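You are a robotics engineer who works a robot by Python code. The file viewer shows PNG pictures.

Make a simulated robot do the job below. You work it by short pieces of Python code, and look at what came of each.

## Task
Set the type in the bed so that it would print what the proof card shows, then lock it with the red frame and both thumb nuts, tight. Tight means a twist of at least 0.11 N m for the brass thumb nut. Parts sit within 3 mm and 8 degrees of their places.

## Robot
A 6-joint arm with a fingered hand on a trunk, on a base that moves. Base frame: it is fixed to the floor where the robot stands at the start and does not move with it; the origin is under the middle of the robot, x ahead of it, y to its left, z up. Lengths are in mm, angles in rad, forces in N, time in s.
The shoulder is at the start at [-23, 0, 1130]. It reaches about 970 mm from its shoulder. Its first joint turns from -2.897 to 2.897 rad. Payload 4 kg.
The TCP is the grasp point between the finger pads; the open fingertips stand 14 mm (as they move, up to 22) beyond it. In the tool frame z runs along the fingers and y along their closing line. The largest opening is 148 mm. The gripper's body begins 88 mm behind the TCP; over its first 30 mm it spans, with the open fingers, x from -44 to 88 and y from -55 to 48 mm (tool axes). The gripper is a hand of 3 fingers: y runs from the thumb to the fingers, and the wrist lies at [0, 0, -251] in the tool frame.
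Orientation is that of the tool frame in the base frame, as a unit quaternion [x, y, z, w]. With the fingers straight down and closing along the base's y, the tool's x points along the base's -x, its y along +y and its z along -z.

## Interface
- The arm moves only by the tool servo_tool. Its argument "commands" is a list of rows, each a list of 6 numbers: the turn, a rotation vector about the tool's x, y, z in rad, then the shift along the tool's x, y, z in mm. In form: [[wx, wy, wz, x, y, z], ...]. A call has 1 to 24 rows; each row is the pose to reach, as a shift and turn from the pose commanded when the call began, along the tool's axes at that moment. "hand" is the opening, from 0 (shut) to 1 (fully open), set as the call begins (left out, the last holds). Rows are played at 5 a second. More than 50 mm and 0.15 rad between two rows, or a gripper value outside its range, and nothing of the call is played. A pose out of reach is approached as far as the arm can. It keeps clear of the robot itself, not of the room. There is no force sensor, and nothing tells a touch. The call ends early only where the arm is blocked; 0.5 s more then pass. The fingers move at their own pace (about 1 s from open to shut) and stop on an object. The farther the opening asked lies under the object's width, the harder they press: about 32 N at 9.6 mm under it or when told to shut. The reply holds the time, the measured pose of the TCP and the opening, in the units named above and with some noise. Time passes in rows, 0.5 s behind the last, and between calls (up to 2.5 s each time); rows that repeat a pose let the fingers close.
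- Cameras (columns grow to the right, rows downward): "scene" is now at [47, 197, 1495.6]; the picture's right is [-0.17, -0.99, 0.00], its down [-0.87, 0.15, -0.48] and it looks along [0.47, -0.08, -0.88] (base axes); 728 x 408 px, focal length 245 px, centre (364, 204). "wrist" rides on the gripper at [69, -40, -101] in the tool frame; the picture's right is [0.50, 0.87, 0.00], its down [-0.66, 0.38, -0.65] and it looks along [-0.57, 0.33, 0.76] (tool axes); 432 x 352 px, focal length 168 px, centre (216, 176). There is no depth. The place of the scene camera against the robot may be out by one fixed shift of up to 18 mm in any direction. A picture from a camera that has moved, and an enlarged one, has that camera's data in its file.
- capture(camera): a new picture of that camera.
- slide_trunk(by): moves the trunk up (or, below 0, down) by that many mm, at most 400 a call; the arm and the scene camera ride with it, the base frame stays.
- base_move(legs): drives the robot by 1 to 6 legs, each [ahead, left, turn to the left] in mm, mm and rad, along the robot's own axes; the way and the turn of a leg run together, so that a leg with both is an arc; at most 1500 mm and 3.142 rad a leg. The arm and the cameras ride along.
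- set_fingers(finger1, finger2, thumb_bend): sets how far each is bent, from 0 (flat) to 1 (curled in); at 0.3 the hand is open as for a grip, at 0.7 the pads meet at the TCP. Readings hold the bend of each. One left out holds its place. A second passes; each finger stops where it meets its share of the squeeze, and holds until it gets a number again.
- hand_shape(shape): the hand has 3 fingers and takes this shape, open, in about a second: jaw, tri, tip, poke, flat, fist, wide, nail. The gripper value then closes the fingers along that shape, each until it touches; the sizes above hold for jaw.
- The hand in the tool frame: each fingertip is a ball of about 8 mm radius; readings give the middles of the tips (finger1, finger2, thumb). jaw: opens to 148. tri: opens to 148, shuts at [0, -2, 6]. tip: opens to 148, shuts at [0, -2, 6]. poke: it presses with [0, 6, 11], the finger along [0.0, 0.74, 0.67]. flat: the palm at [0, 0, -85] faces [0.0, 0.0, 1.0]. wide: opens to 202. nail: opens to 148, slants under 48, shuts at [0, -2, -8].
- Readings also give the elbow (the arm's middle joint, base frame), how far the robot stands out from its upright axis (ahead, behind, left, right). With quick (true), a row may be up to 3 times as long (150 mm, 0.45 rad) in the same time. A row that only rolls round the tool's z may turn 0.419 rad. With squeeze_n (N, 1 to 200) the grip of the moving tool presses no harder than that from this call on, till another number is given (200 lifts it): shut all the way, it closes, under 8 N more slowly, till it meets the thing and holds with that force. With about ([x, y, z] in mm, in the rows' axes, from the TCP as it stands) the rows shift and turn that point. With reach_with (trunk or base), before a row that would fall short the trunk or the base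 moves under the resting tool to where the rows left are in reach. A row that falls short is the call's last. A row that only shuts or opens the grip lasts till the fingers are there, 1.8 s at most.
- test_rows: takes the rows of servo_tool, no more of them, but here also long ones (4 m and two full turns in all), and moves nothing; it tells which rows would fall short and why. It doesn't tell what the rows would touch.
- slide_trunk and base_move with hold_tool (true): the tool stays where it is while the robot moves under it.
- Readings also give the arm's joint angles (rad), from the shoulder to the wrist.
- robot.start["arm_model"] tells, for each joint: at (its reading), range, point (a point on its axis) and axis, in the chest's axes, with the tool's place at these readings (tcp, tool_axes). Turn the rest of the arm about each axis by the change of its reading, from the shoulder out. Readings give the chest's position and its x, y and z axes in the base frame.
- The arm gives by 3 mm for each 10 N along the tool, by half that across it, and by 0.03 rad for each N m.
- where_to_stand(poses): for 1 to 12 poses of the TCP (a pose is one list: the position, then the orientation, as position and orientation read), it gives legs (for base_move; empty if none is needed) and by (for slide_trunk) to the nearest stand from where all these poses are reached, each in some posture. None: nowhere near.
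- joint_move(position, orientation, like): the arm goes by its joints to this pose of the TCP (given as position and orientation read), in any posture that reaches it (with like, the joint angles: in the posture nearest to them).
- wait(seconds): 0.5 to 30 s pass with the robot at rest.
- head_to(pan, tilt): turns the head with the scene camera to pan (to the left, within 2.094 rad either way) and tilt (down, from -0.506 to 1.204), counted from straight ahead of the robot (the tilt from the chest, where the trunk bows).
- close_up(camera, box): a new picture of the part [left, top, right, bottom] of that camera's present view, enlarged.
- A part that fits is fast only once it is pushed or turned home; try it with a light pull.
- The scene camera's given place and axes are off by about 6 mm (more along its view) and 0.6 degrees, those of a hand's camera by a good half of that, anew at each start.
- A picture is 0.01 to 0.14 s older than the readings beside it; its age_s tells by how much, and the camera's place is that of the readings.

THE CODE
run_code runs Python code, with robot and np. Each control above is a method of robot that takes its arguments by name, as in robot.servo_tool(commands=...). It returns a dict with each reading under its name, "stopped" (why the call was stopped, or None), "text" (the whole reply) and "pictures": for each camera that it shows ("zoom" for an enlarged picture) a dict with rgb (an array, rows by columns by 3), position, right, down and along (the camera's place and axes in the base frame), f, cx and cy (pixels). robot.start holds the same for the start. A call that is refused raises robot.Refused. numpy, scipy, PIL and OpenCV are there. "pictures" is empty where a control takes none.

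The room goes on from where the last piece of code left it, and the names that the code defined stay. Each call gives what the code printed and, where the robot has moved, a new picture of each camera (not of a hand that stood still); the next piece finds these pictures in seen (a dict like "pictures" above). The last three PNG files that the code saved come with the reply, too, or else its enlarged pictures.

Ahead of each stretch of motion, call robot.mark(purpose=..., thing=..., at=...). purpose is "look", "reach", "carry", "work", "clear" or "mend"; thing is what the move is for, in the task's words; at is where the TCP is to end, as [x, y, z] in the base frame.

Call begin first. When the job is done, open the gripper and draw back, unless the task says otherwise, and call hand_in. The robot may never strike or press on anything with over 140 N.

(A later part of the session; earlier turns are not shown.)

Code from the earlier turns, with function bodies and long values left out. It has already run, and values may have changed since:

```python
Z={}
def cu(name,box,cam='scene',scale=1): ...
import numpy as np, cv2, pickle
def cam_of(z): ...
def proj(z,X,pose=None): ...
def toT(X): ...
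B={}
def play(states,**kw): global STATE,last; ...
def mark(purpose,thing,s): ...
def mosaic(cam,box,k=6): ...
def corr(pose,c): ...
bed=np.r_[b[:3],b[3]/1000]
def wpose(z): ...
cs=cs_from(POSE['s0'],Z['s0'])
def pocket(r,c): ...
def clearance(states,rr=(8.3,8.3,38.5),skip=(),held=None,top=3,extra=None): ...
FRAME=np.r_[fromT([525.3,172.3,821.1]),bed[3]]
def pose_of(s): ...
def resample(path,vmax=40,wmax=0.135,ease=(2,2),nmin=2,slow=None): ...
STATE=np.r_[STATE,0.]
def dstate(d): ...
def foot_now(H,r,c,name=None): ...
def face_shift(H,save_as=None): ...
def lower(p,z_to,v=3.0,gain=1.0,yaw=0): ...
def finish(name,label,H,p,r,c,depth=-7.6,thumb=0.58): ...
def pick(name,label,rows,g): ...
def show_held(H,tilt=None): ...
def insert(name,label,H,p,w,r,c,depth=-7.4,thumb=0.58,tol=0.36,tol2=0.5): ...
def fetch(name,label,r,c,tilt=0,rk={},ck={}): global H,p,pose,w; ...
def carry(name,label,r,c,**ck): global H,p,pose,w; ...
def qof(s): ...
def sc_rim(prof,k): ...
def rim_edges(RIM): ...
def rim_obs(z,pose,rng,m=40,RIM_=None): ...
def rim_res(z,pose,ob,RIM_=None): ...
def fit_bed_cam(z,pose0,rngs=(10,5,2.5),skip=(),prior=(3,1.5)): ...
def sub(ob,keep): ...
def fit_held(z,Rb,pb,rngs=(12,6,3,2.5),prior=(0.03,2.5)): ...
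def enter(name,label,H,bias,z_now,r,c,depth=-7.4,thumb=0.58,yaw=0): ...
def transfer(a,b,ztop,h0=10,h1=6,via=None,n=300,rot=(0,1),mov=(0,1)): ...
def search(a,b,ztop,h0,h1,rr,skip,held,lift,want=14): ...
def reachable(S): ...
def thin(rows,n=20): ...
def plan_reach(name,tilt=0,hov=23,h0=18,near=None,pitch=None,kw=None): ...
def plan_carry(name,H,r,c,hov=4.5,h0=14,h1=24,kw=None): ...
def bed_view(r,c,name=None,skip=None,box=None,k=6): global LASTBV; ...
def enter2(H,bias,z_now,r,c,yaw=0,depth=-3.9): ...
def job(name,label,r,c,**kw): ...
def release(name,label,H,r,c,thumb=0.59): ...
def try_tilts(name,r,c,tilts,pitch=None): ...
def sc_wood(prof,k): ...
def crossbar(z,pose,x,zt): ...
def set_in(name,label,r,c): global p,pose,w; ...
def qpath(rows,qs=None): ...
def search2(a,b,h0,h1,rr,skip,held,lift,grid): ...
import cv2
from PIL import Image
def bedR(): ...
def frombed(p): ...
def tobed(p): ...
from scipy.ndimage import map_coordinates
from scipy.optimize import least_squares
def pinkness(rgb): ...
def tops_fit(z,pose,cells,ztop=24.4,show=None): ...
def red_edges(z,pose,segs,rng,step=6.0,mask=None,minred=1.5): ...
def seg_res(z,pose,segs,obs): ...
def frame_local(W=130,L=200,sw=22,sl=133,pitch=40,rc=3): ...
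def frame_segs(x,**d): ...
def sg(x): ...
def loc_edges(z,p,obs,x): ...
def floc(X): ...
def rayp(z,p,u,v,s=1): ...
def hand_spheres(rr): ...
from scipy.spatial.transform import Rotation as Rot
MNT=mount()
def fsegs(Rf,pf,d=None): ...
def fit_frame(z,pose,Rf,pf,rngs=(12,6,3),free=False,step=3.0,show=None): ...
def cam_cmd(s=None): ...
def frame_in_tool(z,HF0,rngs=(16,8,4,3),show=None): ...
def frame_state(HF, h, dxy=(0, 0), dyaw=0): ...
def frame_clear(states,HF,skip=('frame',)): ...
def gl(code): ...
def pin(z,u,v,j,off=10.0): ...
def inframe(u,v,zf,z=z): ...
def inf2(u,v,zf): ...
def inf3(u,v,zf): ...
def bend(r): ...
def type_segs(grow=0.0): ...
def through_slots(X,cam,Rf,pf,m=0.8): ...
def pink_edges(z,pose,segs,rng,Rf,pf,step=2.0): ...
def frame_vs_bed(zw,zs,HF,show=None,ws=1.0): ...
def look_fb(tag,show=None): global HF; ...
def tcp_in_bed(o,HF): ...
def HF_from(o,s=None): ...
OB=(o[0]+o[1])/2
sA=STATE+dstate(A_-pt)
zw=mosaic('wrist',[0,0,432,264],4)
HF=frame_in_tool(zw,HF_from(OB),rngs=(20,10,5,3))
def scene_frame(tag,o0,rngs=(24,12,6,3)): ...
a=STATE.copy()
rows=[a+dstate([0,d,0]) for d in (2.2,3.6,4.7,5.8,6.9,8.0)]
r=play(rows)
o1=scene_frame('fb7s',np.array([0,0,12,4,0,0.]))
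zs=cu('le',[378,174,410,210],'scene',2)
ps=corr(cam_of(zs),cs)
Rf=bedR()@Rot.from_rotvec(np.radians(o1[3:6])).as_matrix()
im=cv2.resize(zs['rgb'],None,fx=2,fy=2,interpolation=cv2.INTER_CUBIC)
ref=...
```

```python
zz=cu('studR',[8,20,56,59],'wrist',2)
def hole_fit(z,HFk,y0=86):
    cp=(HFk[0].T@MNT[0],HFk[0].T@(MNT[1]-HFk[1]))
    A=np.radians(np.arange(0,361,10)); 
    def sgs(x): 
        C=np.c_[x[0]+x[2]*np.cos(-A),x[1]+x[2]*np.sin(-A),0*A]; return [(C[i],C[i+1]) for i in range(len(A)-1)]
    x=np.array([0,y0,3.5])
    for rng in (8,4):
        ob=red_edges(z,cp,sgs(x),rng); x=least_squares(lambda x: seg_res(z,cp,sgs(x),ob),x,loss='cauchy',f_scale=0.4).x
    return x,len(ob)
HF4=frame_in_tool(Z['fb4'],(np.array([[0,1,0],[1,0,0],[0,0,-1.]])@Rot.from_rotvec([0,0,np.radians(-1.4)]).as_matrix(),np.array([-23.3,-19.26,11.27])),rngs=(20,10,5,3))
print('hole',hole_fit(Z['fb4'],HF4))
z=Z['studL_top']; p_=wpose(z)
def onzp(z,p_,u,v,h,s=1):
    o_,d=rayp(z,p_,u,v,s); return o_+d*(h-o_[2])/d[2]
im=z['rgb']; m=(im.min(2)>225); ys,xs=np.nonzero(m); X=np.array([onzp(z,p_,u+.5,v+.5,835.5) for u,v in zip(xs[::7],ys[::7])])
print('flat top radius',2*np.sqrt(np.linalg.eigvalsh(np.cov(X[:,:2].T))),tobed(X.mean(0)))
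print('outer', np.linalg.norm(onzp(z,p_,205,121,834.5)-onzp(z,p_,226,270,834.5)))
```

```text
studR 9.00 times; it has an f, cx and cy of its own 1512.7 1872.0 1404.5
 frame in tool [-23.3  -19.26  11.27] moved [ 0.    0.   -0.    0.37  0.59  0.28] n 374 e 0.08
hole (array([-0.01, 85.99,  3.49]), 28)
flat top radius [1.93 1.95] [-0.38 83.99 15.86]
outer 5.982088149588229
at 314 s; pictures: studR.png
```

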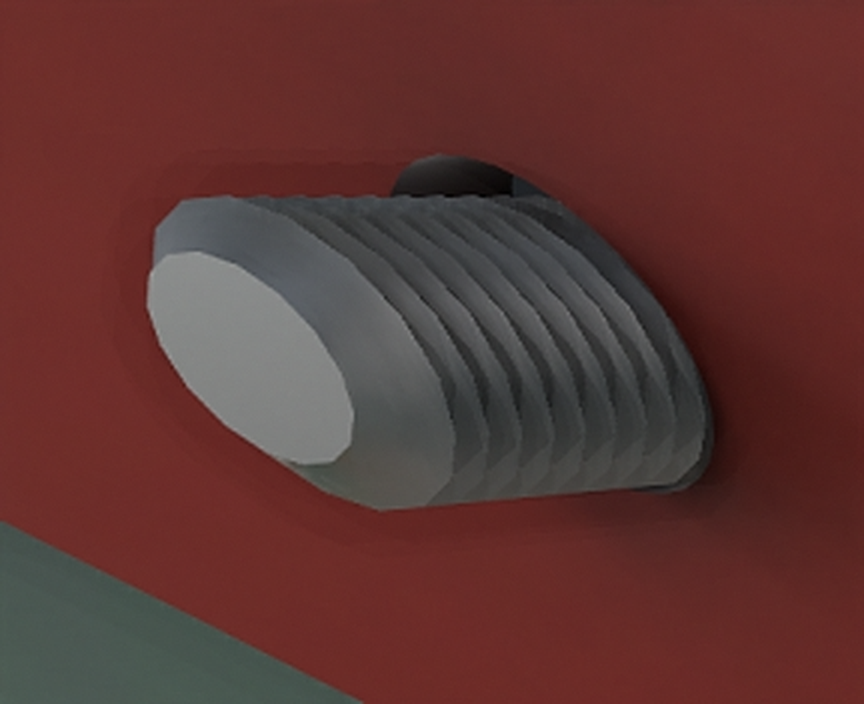

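```python
def state_for(ptool,pbed,psi,tilt=0,pitch=0):
    s=np.array([0,0,0,psi,tilt,pitch],float); Rc,_=pose_of(s)
    s[:3]=toT(frombed(pbed)-Rc@np.asarray(ptool,float)); return s
BY=np.degrees(bed[3])-19.6
sH=state_for([0,11.5,6],[19.8,55.2,24.4+19],-90+BY,0,8); print(sH)
s0=STATE+dstate([0,-3,6])
P=np.vstack([np.linspace(STATE,s0,10)[:-1],transfer(s0,sH,880,h0=28,h1=4,rot=(0.1,0.95))])
FRAME[:]=np.r_[bed[:2],bed[2]+18,bed[3]]
print(clearance(P[::3],rr=(23,23,23),top=6)); print(clearance(P[::3],rr=(38,38,57),top=3))
rows=resample(P); print(np.round(rows,1)); print(reachable(rows))
```

```text
[432.88 -76.14 870.59 -90.53   0.     8.  ]
[(6.0, 'frame', 0, 16), (9.0, 'N', 110, 0), (9.0, 'leaf', 110, 7), (12.9, 'M', 110, 0), (12.9, 'Y2', 110, 7), (15.3, 'bed', 0, 15)]
[(-1.6, 'frame', 0, 15), (1.5, 'bed', 0, 14), (8.1, 'leaf', 110, 7)]
[[ 521.9 -233.   844.8 -180.6    0.     0. ]
 [ 521.7 -232.7  869.5 -180.6    0.     0. ]
 [ 510.2 -212.5  879.4 -175.2    0.     0.5]
 [ 502.7 -199.2  880.  -168.     0.     1.1]
 [ 495.9 -187.3  880.  -160.9    0.     1.8]
 [ 489.5 -176.   880.  -153.7    0.     2.4]
 [ 483.3 -165.   880.  -146.5    0.     3. ]
 [ 477.2 -154.3  880.  -139.4    0.     3.7]
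 [ 471.2 -143.7  880.  -132.2    0.     4.3]
 [ 465.3 -133.2  880.  -125.     0.     4.9]
 [ 459.3 -122.7  880.  -117.9    0.     5.6]
 [ 453.3 -112.1  880.  -110.7    0.     6.2]
 [ 447.1 -101.2  879.9 -103.5    0.     6.8]
 [ 440.6  -89.8  879.3  -96.4    0.     7.5]
 [ 435.6  -80.9  877.9  -91.6    0.     7.9]
 [ 432.9  -76.1  870.6  -90.5    0.     8. ]]
every row is in reach
at 314 s; pictures: scene, wrist
```

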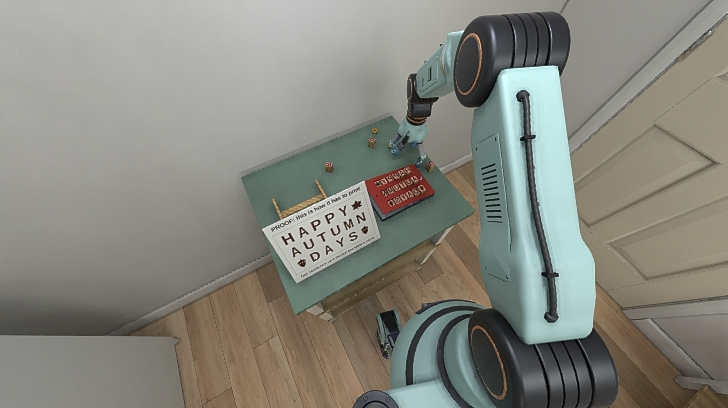

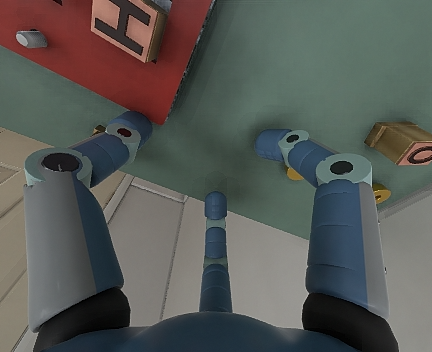

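```python
mark('mend','red frame',sH+np.array([0,0,-9,0,0,0]))
r=play(rows,hand=0.144); print(r['fingertips'],r['position'],pose_of(STATE)[1])
zw=mosaic('wrist',[0,0,432,264],4); Z['fb8']=zw
Image.fromarray(zw['rgb']).save('fb8w.png')
o1=scene_frame('fb8s',o1)
OB=o1+np.array([0.27,-0.2,-0.6,0,0,0])
HF=frame_in_tool(zw,HF_from(OB),rngs=(20,10,5,3))
Rf=Rot.from_rotvec(np.radians(OB[3:6])).as_matrix(); pf=OB[:3]+Rf@np.array([0,0,5.])
for tip in r['fingertips']: print('tip in bed',np.round(pf+Rf@(HF[0].T@(np.array(tip)-HF[1])),1))
```

```text
[[19.7, 11.0, 5.8], [-18.6, 11.3, 5.7], [-0.5, -23.5, 6.1]] [433.6, 72.8, 871.1] [433.34  73.49 870.59]
fb8s 6.00 times; it has an f, cx and cy of its own 1472.5 136.0 276.0
 frame in bed [-0.53  0.43 15.49  8.92 -0.1  -0.46] 337 0.2
 frame in tool [ 19.38 -41.64  38.14] moved [ 1.16 -0.33 -0.27 -0.15 -0.18  0.01] n 268 e 0.08
tip in bed [-0.5 56.  44.7]
tip in bed [37.8 56.3 44.7]
tip in bed [19.7 21.8 49.1]
at 318 s; pictures: scene, wrist, fb8w.png, fb8s.png
```

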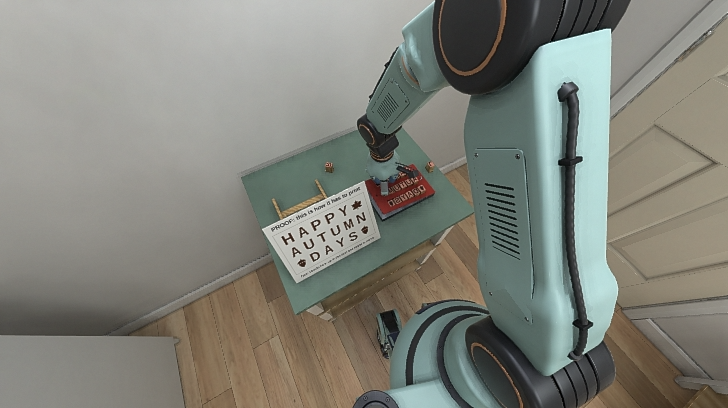

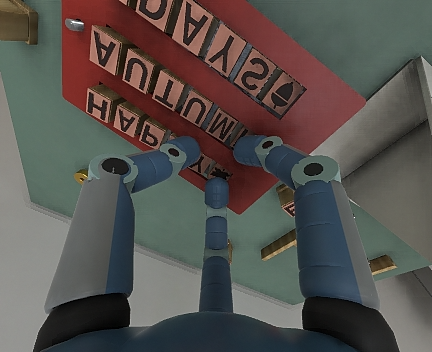

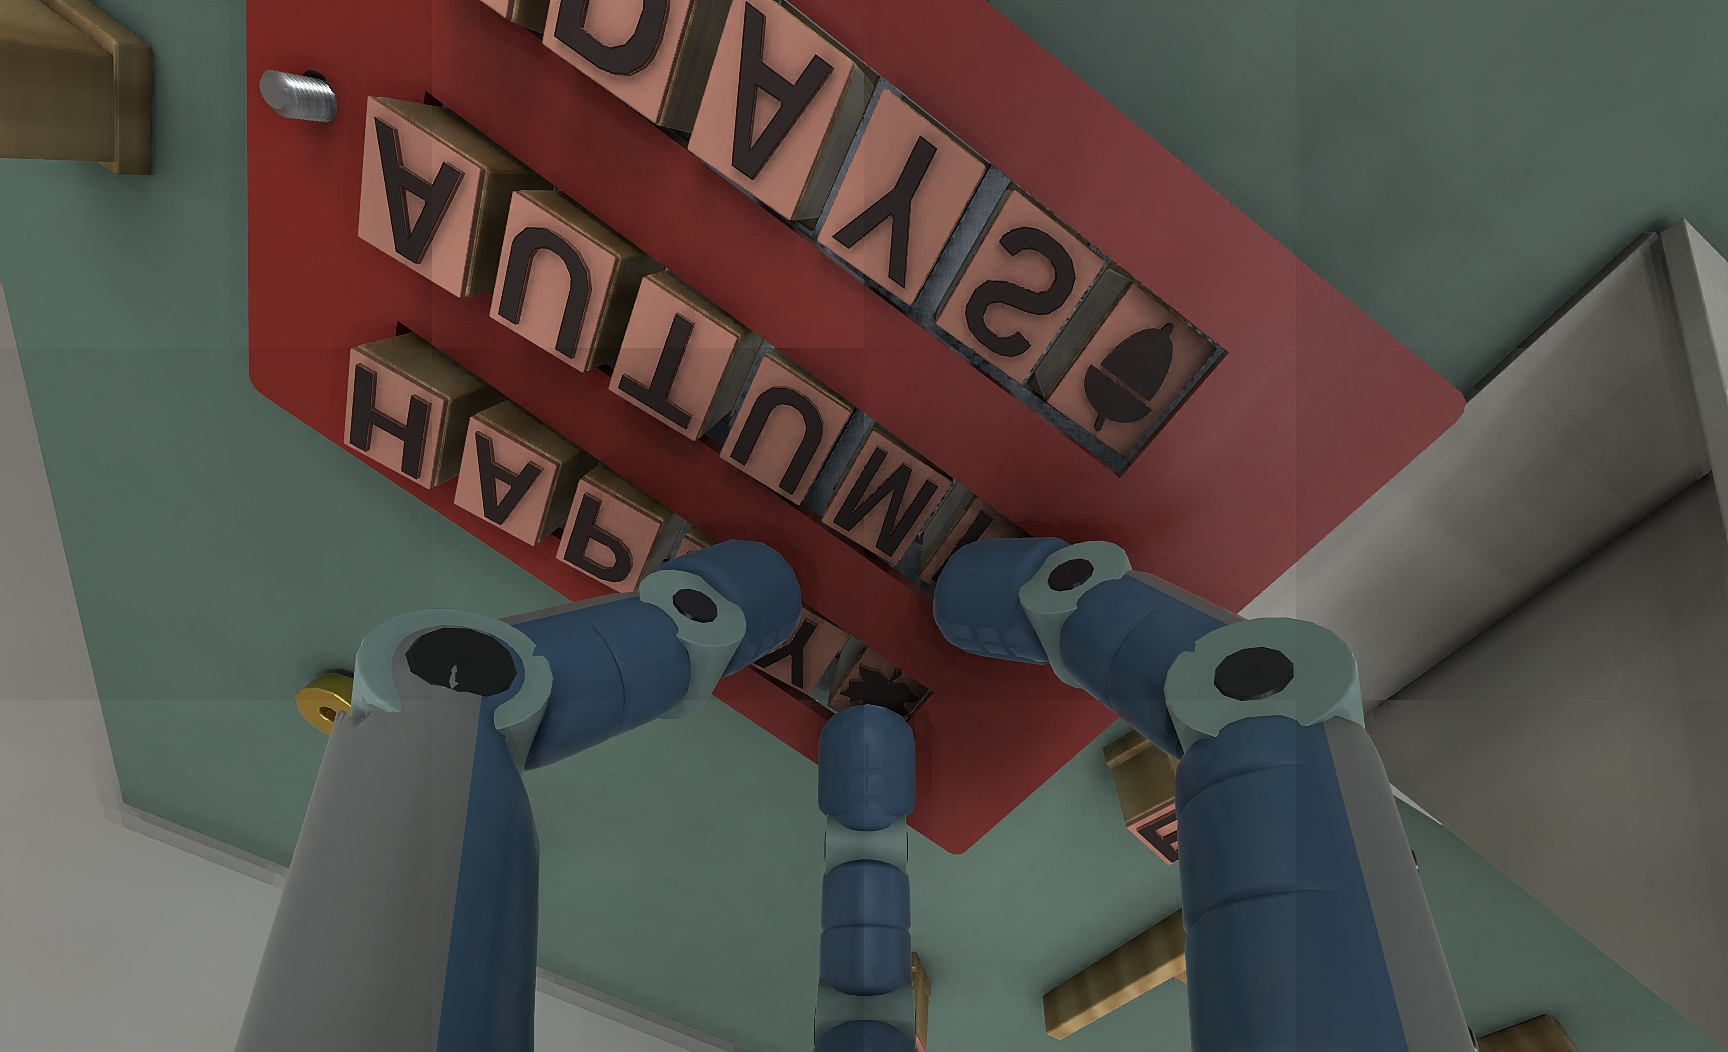

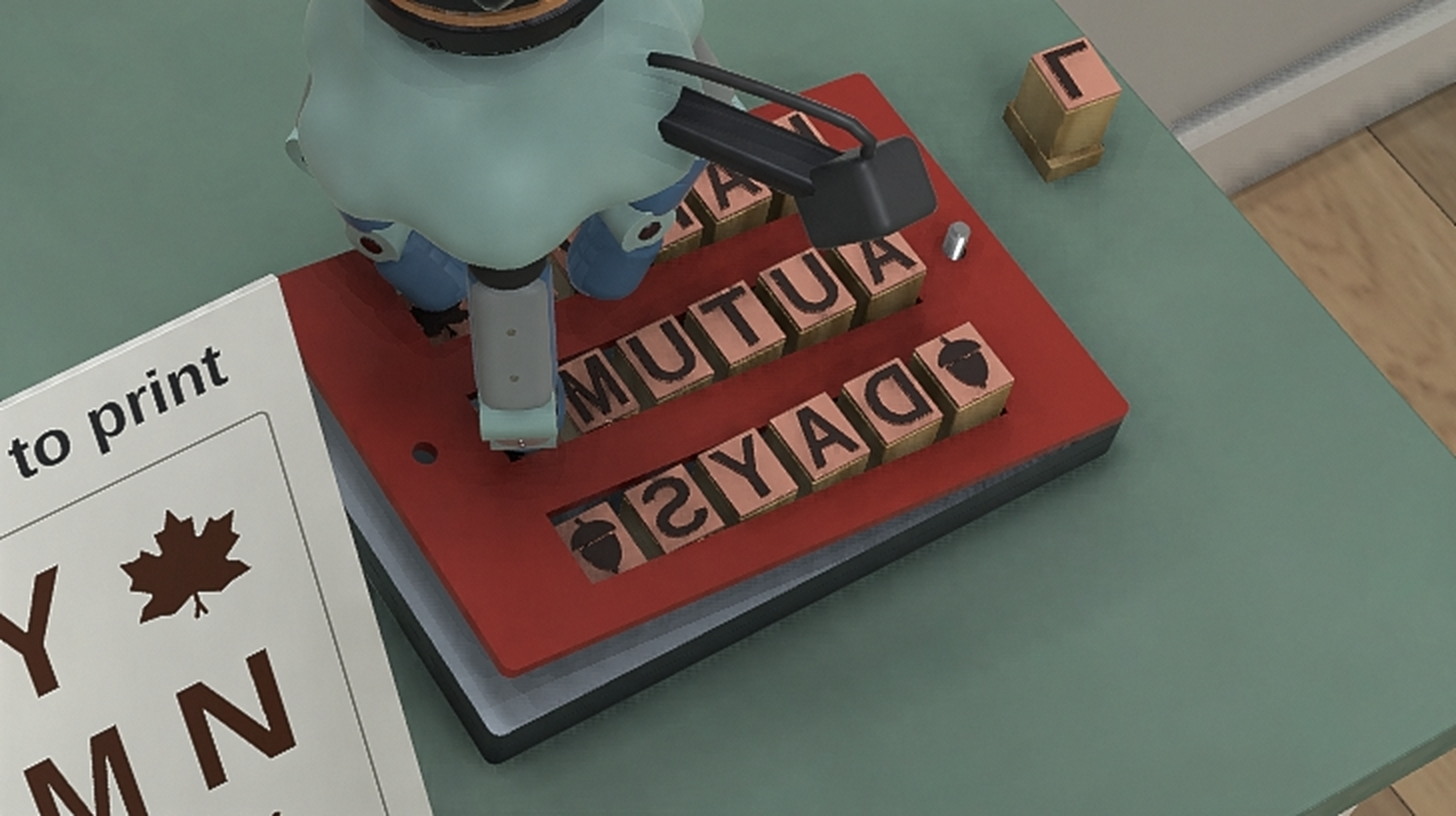

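```python
a=STATE.copy()
rows=[a+dstate(d) for d in ([1,-0.5,-4],[1,-0.5,-8],[1,-0.5,-10.6],[1,-1.3,-10.8],[1,-2.6,-10.8],[1,-3.9,-10.8],[1,-5.0,-10.8])]
mark('work','red frame',rows[-1])
r=play(rows); print(r['fingertips'],r['position'],pose_of(STATE)[1])
o2=scene_frame('fb9s',np.array([0,0,0.5,0,0,0.]))
zw=mosaic('wrist',[0,0,432,264],4); Z['fb9']=zw
Image.fromarray(zw['rgb']).save('fb9w.png')
```

```text
[[18.9, 12.0, 4.6], [-18.7, 12.1, 6.7], [-0.5, -23.5, 6.1]] [435.5, 70.8, 863.4] [435.92  69.09 859.79]
fb9s 6.00 times; it has an f, cx and cy of its own 1472.5 136.0 276.0
 frame in bed [-0.27  0.22 15.69  8.98 -0.1  -0.62] 336 0.2
at 320 s; pictures: scene, wrist, fb9s.png, fb9w.png
```

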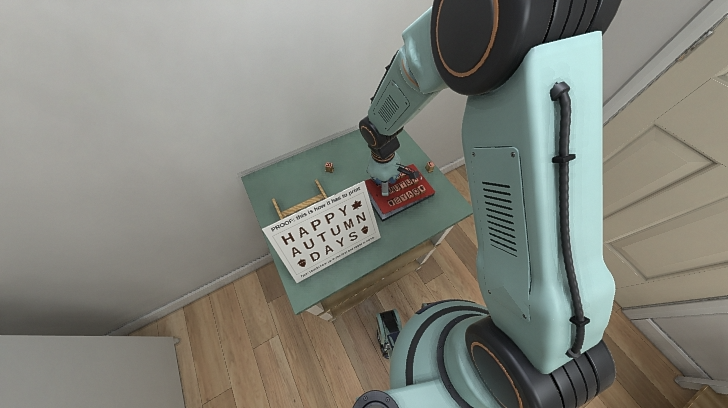

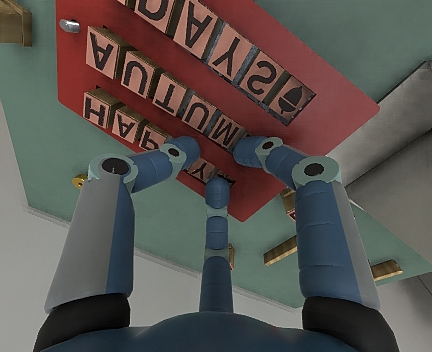

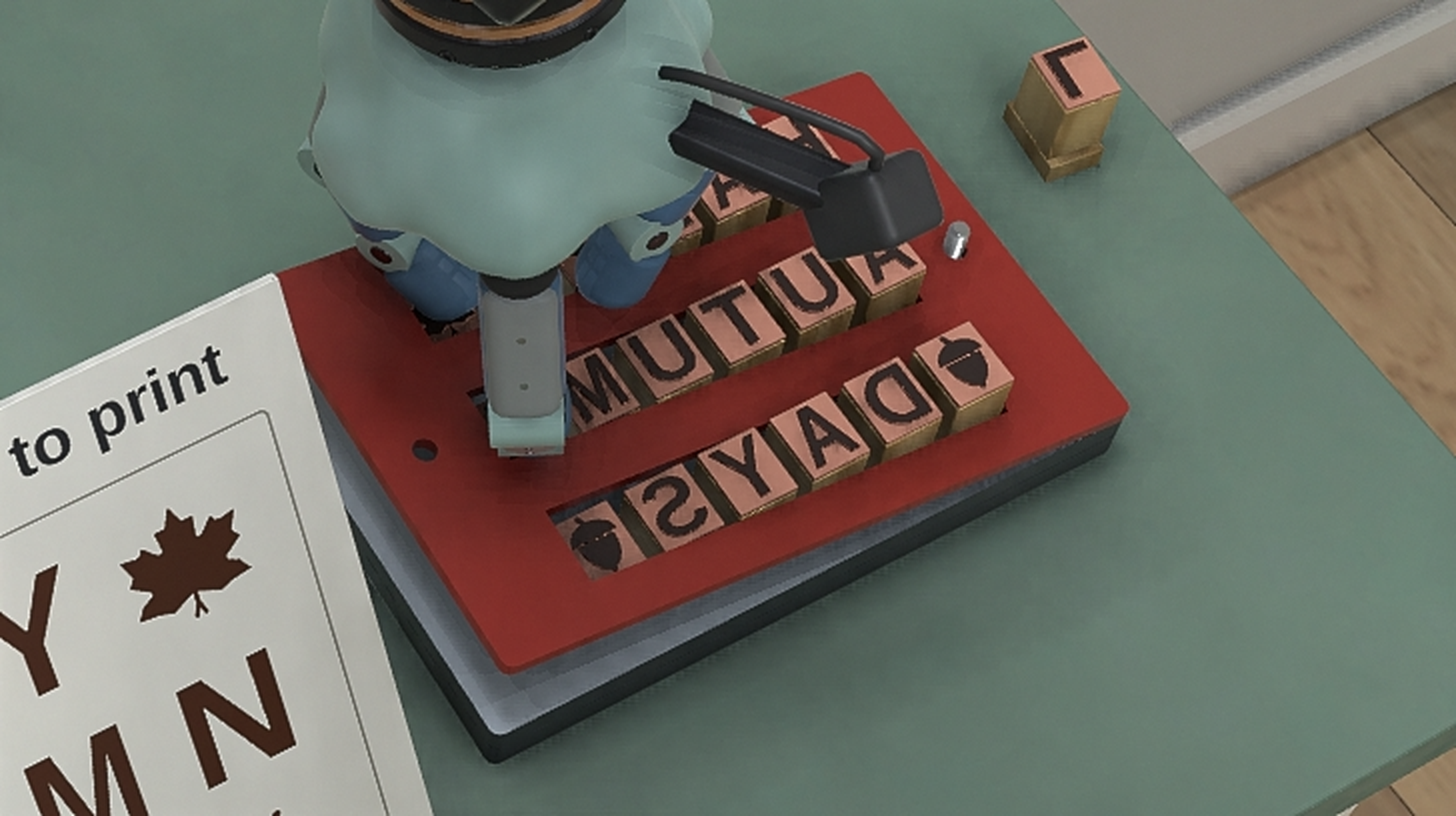

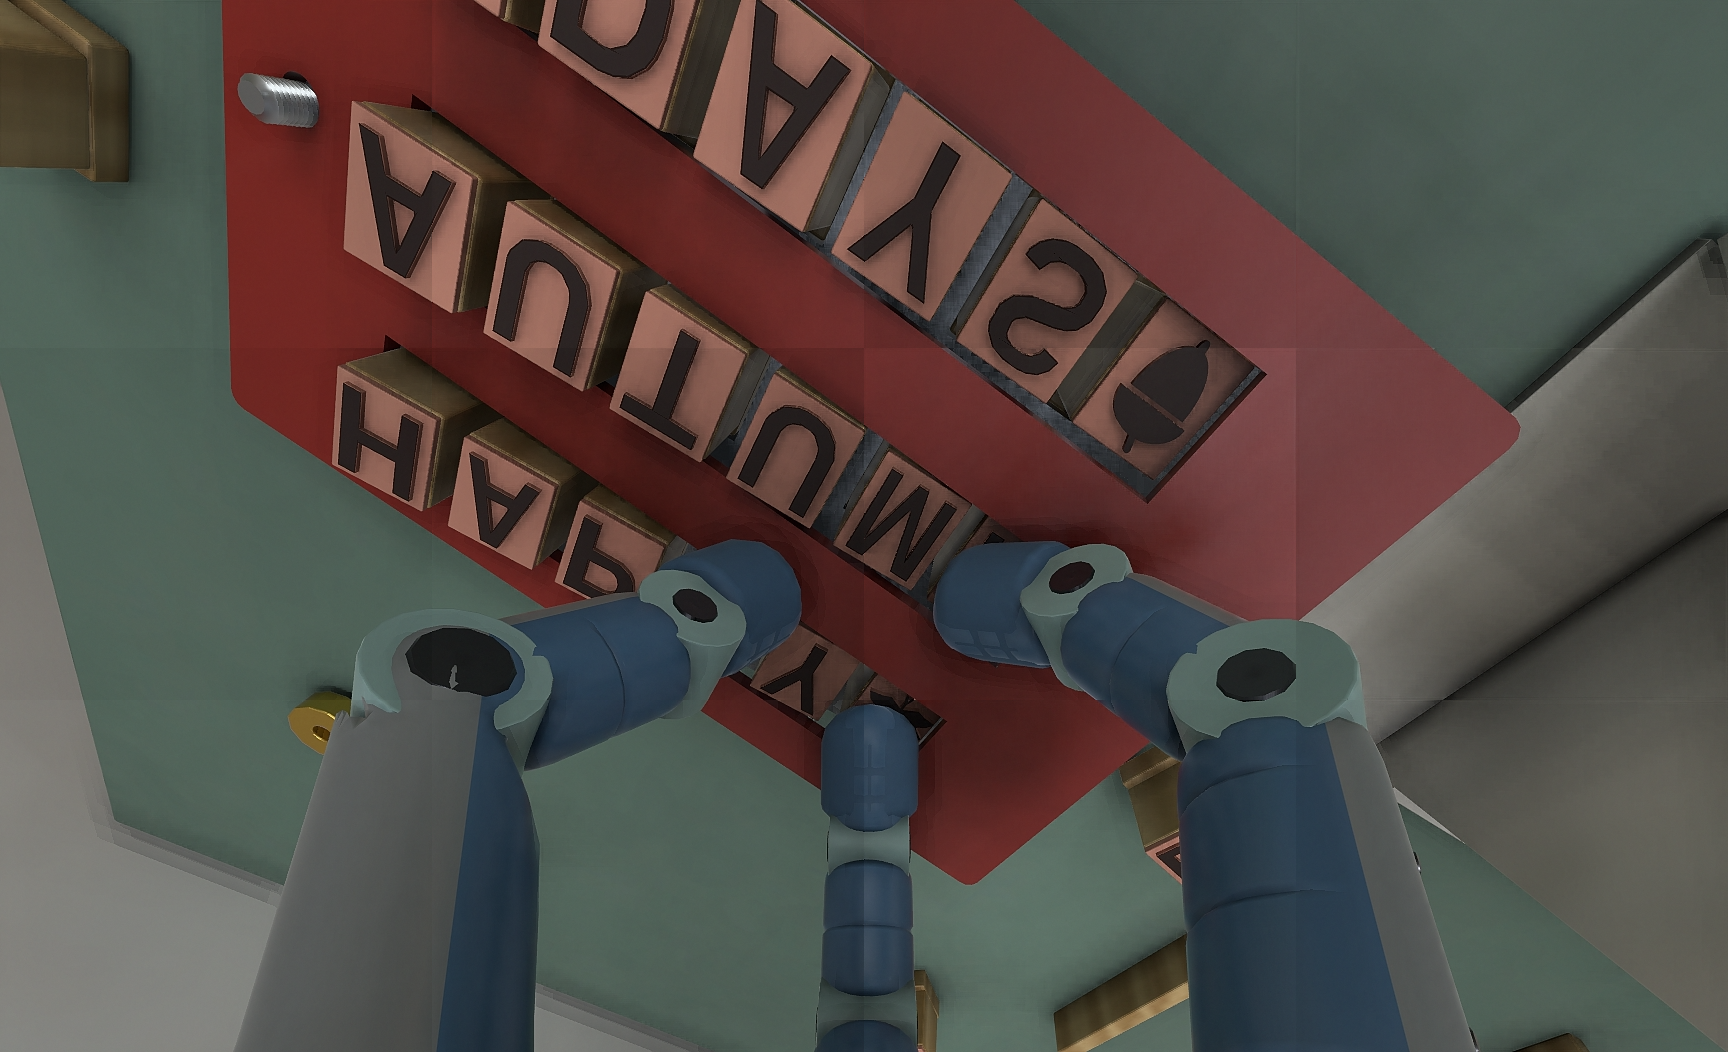

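```python
a1=cu('z1',[200,155,250,196],'wrist',2); a2=cu('z2',[222,112,282,161],'wrist',2)
HF=frame_in_tool(Z['fb9'],HF_from(OB),rngs=(30,20,10,5,3))
o=frame_vs_bed(Z['fb9'],Z['fb9s'],HF,show='fb')
OB=o[1]; Rf=Rot.from_rotvec(np.radians(OB[3:6])).as_matrix(); pf=OB[:3]+Rf@np.array([0,0,5.])
for tip in r['fingertips']: print('tip in bed',np.round(pf+Rf@(HF[0].T@(np.array(tip)-HF[1])),1))
print(r['orientation'],Rot.from_matrix(pose_of(STATE)[0]).as_quat())
```

```text
z1 8.58 times; it has an f, cx and cy of its own 1443.0 138.7 180.3
z2 7.18 times; it has an f, cx and cy of its own 1207.4 -42.6 459.8
 frame in tool [ 19.95 -39.36  29.31] moved [ 2.06 -1.62 -2.64 -0.33 -0.18 -0.04] n 259 e 0.09
 wrist only  [ 0.59 -1.16 14.18  8.59  0.25 -0.67] grow -0.18 341 0 e 0.67 arm err [-0.26  2.25  2.58]
 wrist+scene [ 0.58 -1.16 14.1   8.75 -0.11 -0.64] grow -0.17 344 244 e 0.70 arm err [-0.27  2.24  2.5 ]
tip in bed [ 1.8 52.3 36.5]
tip in bed [39.4 52.  34.4]
tip in bed [21.1 16.9 39.9]
[-0.164, 0.984, -0.066, 0.01] [-0.17  0.98 -0.07  0.01]
at 320 s; pictures: z1.png, z2.png, fb.png
```

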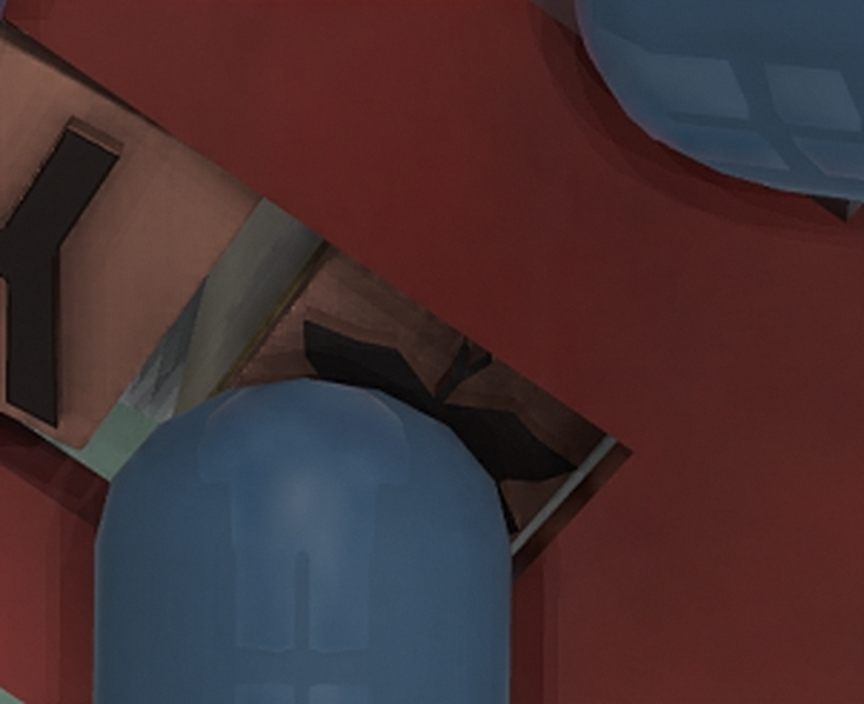

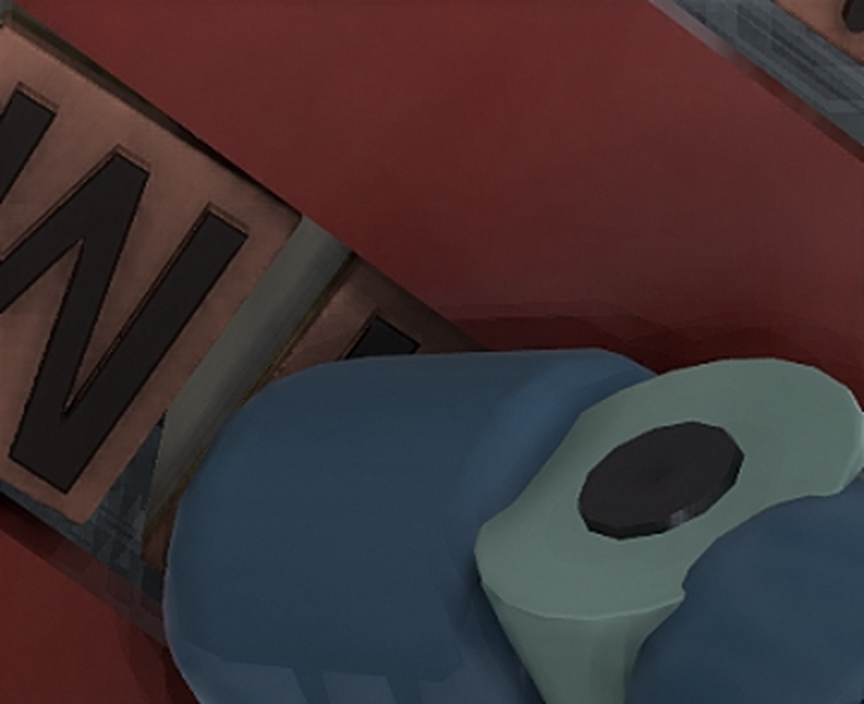

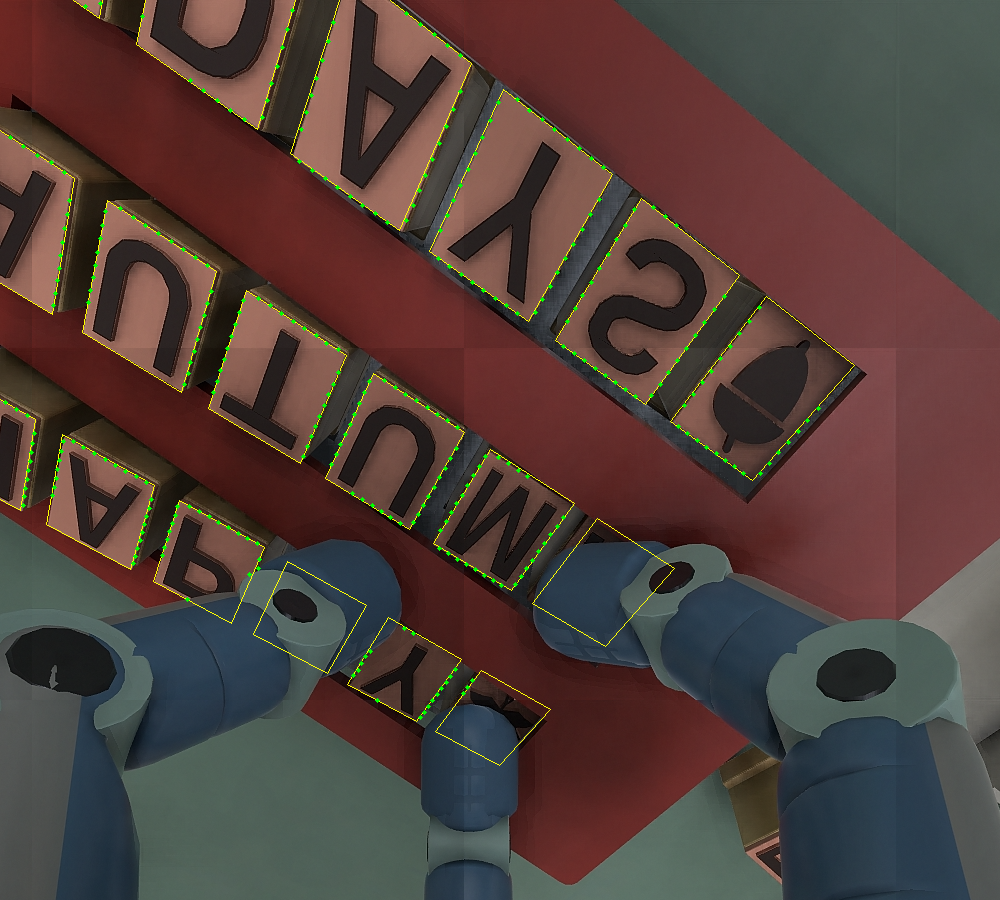

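```python
a=STATE.copy()
rows=[a+dstate(d) for d in ([0,0,4.5],[1,0.5,10],[10,3,11.5],[18,4.5,10.5],[18.5,4.5,7],[18.5,4.5,5],[18.5,4.5,3.2])]
mark('work','red frame',rows[-1])
r=play(rows); print(r['fingertips'],r['position'],pose_of(STATE)[1])
o2=scene_frame('fb10s',np.array([0,0,0.5,0,0,0.]))
zw=mosaic('wrist',[0,0,432,264],4); Z['fb10']=zw
Image.fromarray(zw['rgb']).save('fb10w.png')
```

```text
[[20.1, 9.8, 5.3], [-18.9, 10.6, 6.0], [-0.5, -23.5, 6.1]] [451.6, 79.3, 866.0] [451.93  79.39 862.99]
fb10s 6.00 times; it has an f, cx and cy of its own 1472.5 136.0 276.0
 frame in bed [-0.02  0.43 15.63  8.97 -0.09 -0.66] 367 0.15
at 323 s; pictures: scene, wrist, fb10s.png, fb10w.png
```

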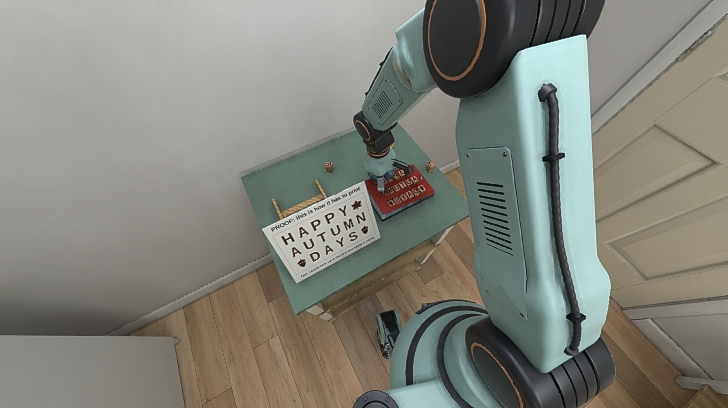

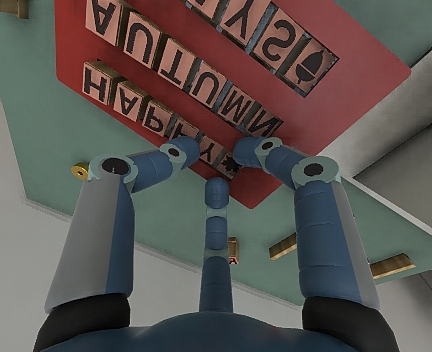

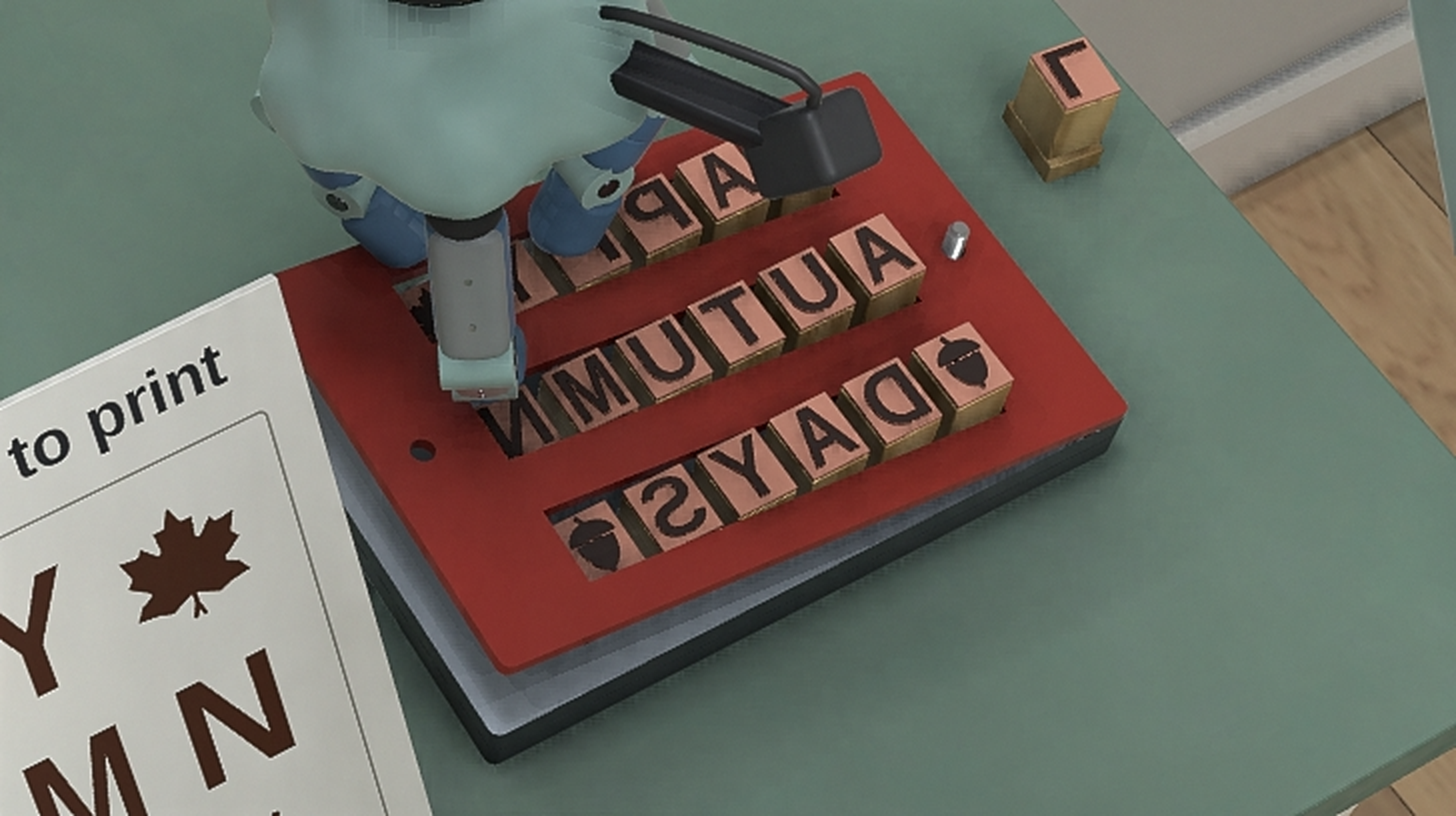

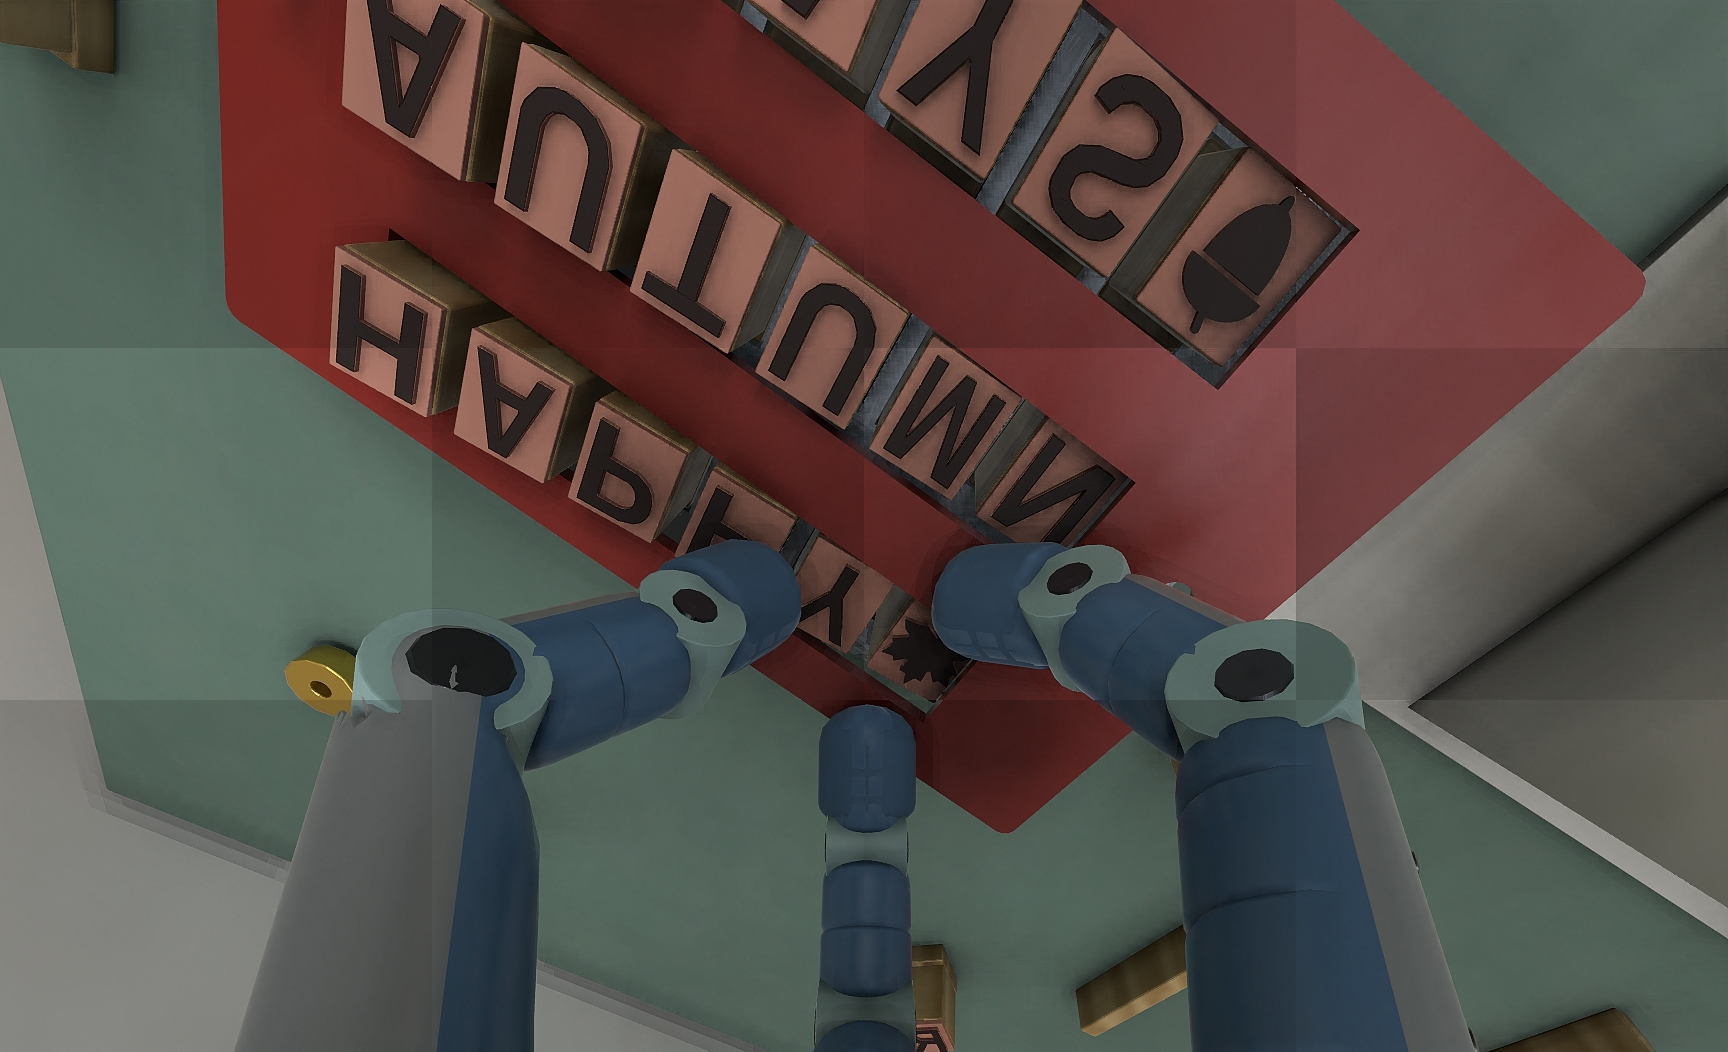

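```python
a1=cu('z1',[210,152,250,184],'wrist',2); a2=cu('z2',[246,104,290,140],'wrist',2); a3=cu('z3',[276,36,352,98],'wrist',2)
```

```text
z1 10.80 times; it has an f, cx and cy of its own 1815.3 64.8 262.4
z2 9.78 times; it has an f, cx and cy of its own 1643.5 -292.4 704.0
z3 5.68 times; it has an f, cx and cy of its own 954.3 -340.4 794.8
at 323 s; pictures: z1.png, z2.png, z3.png
```

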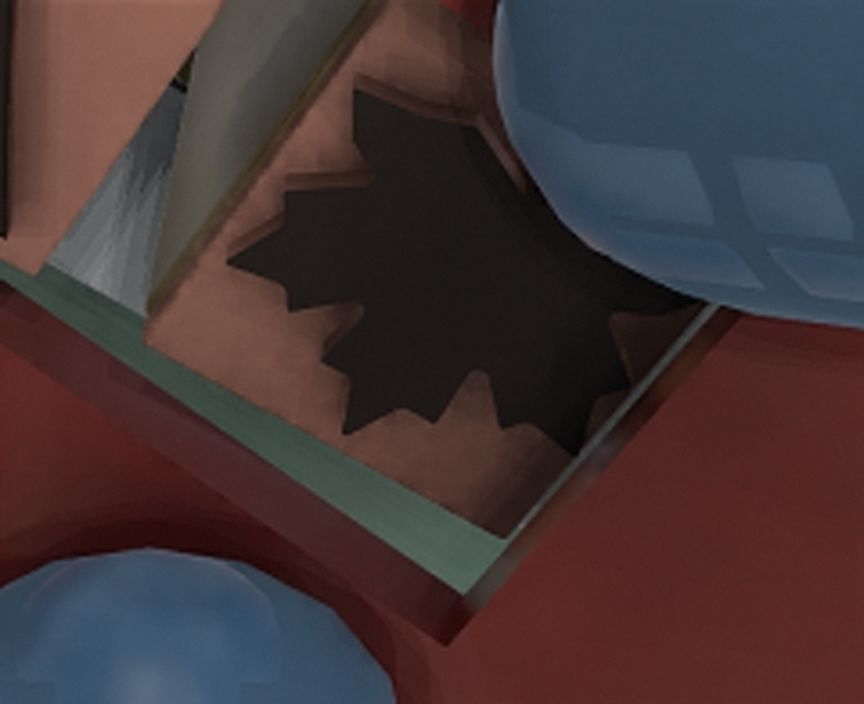

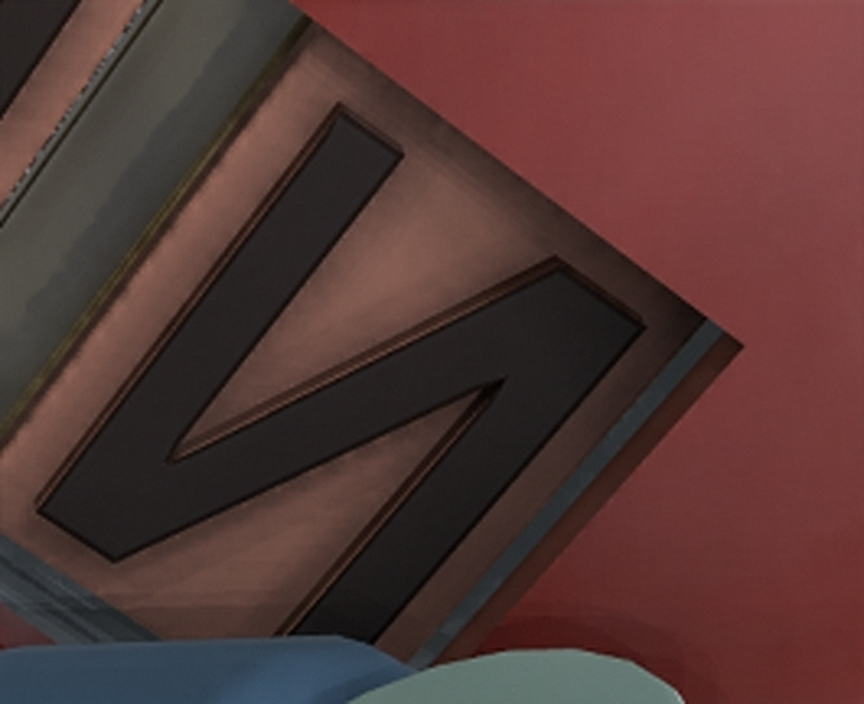

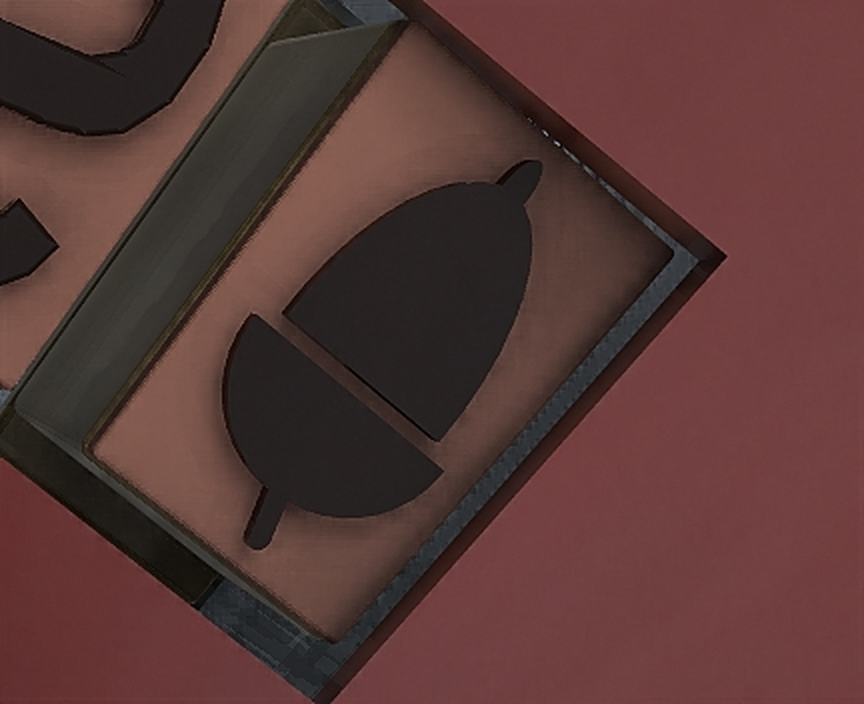

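```python
def cam_in_frame(HFk): return (HFk[0].T@MNT[0],HFk[0].T@(MNT[1]-HFk[1]))
def on_plane_frame(z,HFk,u,v,axis,val,s=1):
    o_,d=rayp(z,cam_in_frame(HFk),u,v,s); return np.round(o_+d*(val-o_[axis])/d[axis],2)
HF=frame_in_tool(Z['fb10'],HF_from(np.array([0.3,-0.6,15.3,8.95,0,-0.62])),rngs=(30,20,10,5,3))
z=Z['z1']
print('far wall top',on_plane_frame(z,HF,448,645,0,51.575,2),on_plane_frame(z,HF,5,342,0,51.575,2),'bottom',on_plane_frame(z,HF,464,597,0,51.575,2),on_plane_frame(z,HF,5,284,0,51.575,2))
print('end wall top',on_plane_frame(z,HF,738,316,1,66.75,2),'bottom',on_plane_frame(z,HF,720,306,1,66.75,2))
z=Z['z3']
print('acorn slot: end wall top',on_plane_frame(z,HF,727,257,1,66.75,2),'bottom',on_plane_frame(z,HF,699,260,1,66.75,2))
print('camera in frame',cam_in_frame(HF)[1])
o=frame_vs_bed(Z['fb10'],Z['fb10s'],HF,show='fb')
```

```text
frame in tool [ 37.87 -41.86  32.2 ] moved [ 1.28  0.69 -2.36 -0.24 -0.24  0.23] n 236 e 0.08
far wall top [51.58 66.79 -0.27] [51.58 45.05 -0.26] bottom [51.58 66.79 -3.92] [51.58 43.84 -3.8 ]
end wall top [32.06 66.75 -0.34] bottom [33.88 66.75 -3.81]
acorn slot: end wall top [-51.52  66.75   0.14] bottom [-51.6   66.75  -3.91]
camera in frame [-28.44  39.03 120.91]
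 wrist only  [ 0.91 -0.86 14.02  8.59 -0.01 -0.44] grow -0.17 354 0 e 0.76 arm err [-0.52  0.93  1.74]
 wrist+scene [ 0.86 -0.89 13.95  8.75 -0.14 -0.53] grow -0.16 352 276 e 0.73 arm err [-0.57  0.9   1.67]
at 323 s; pictures: fb.png
```

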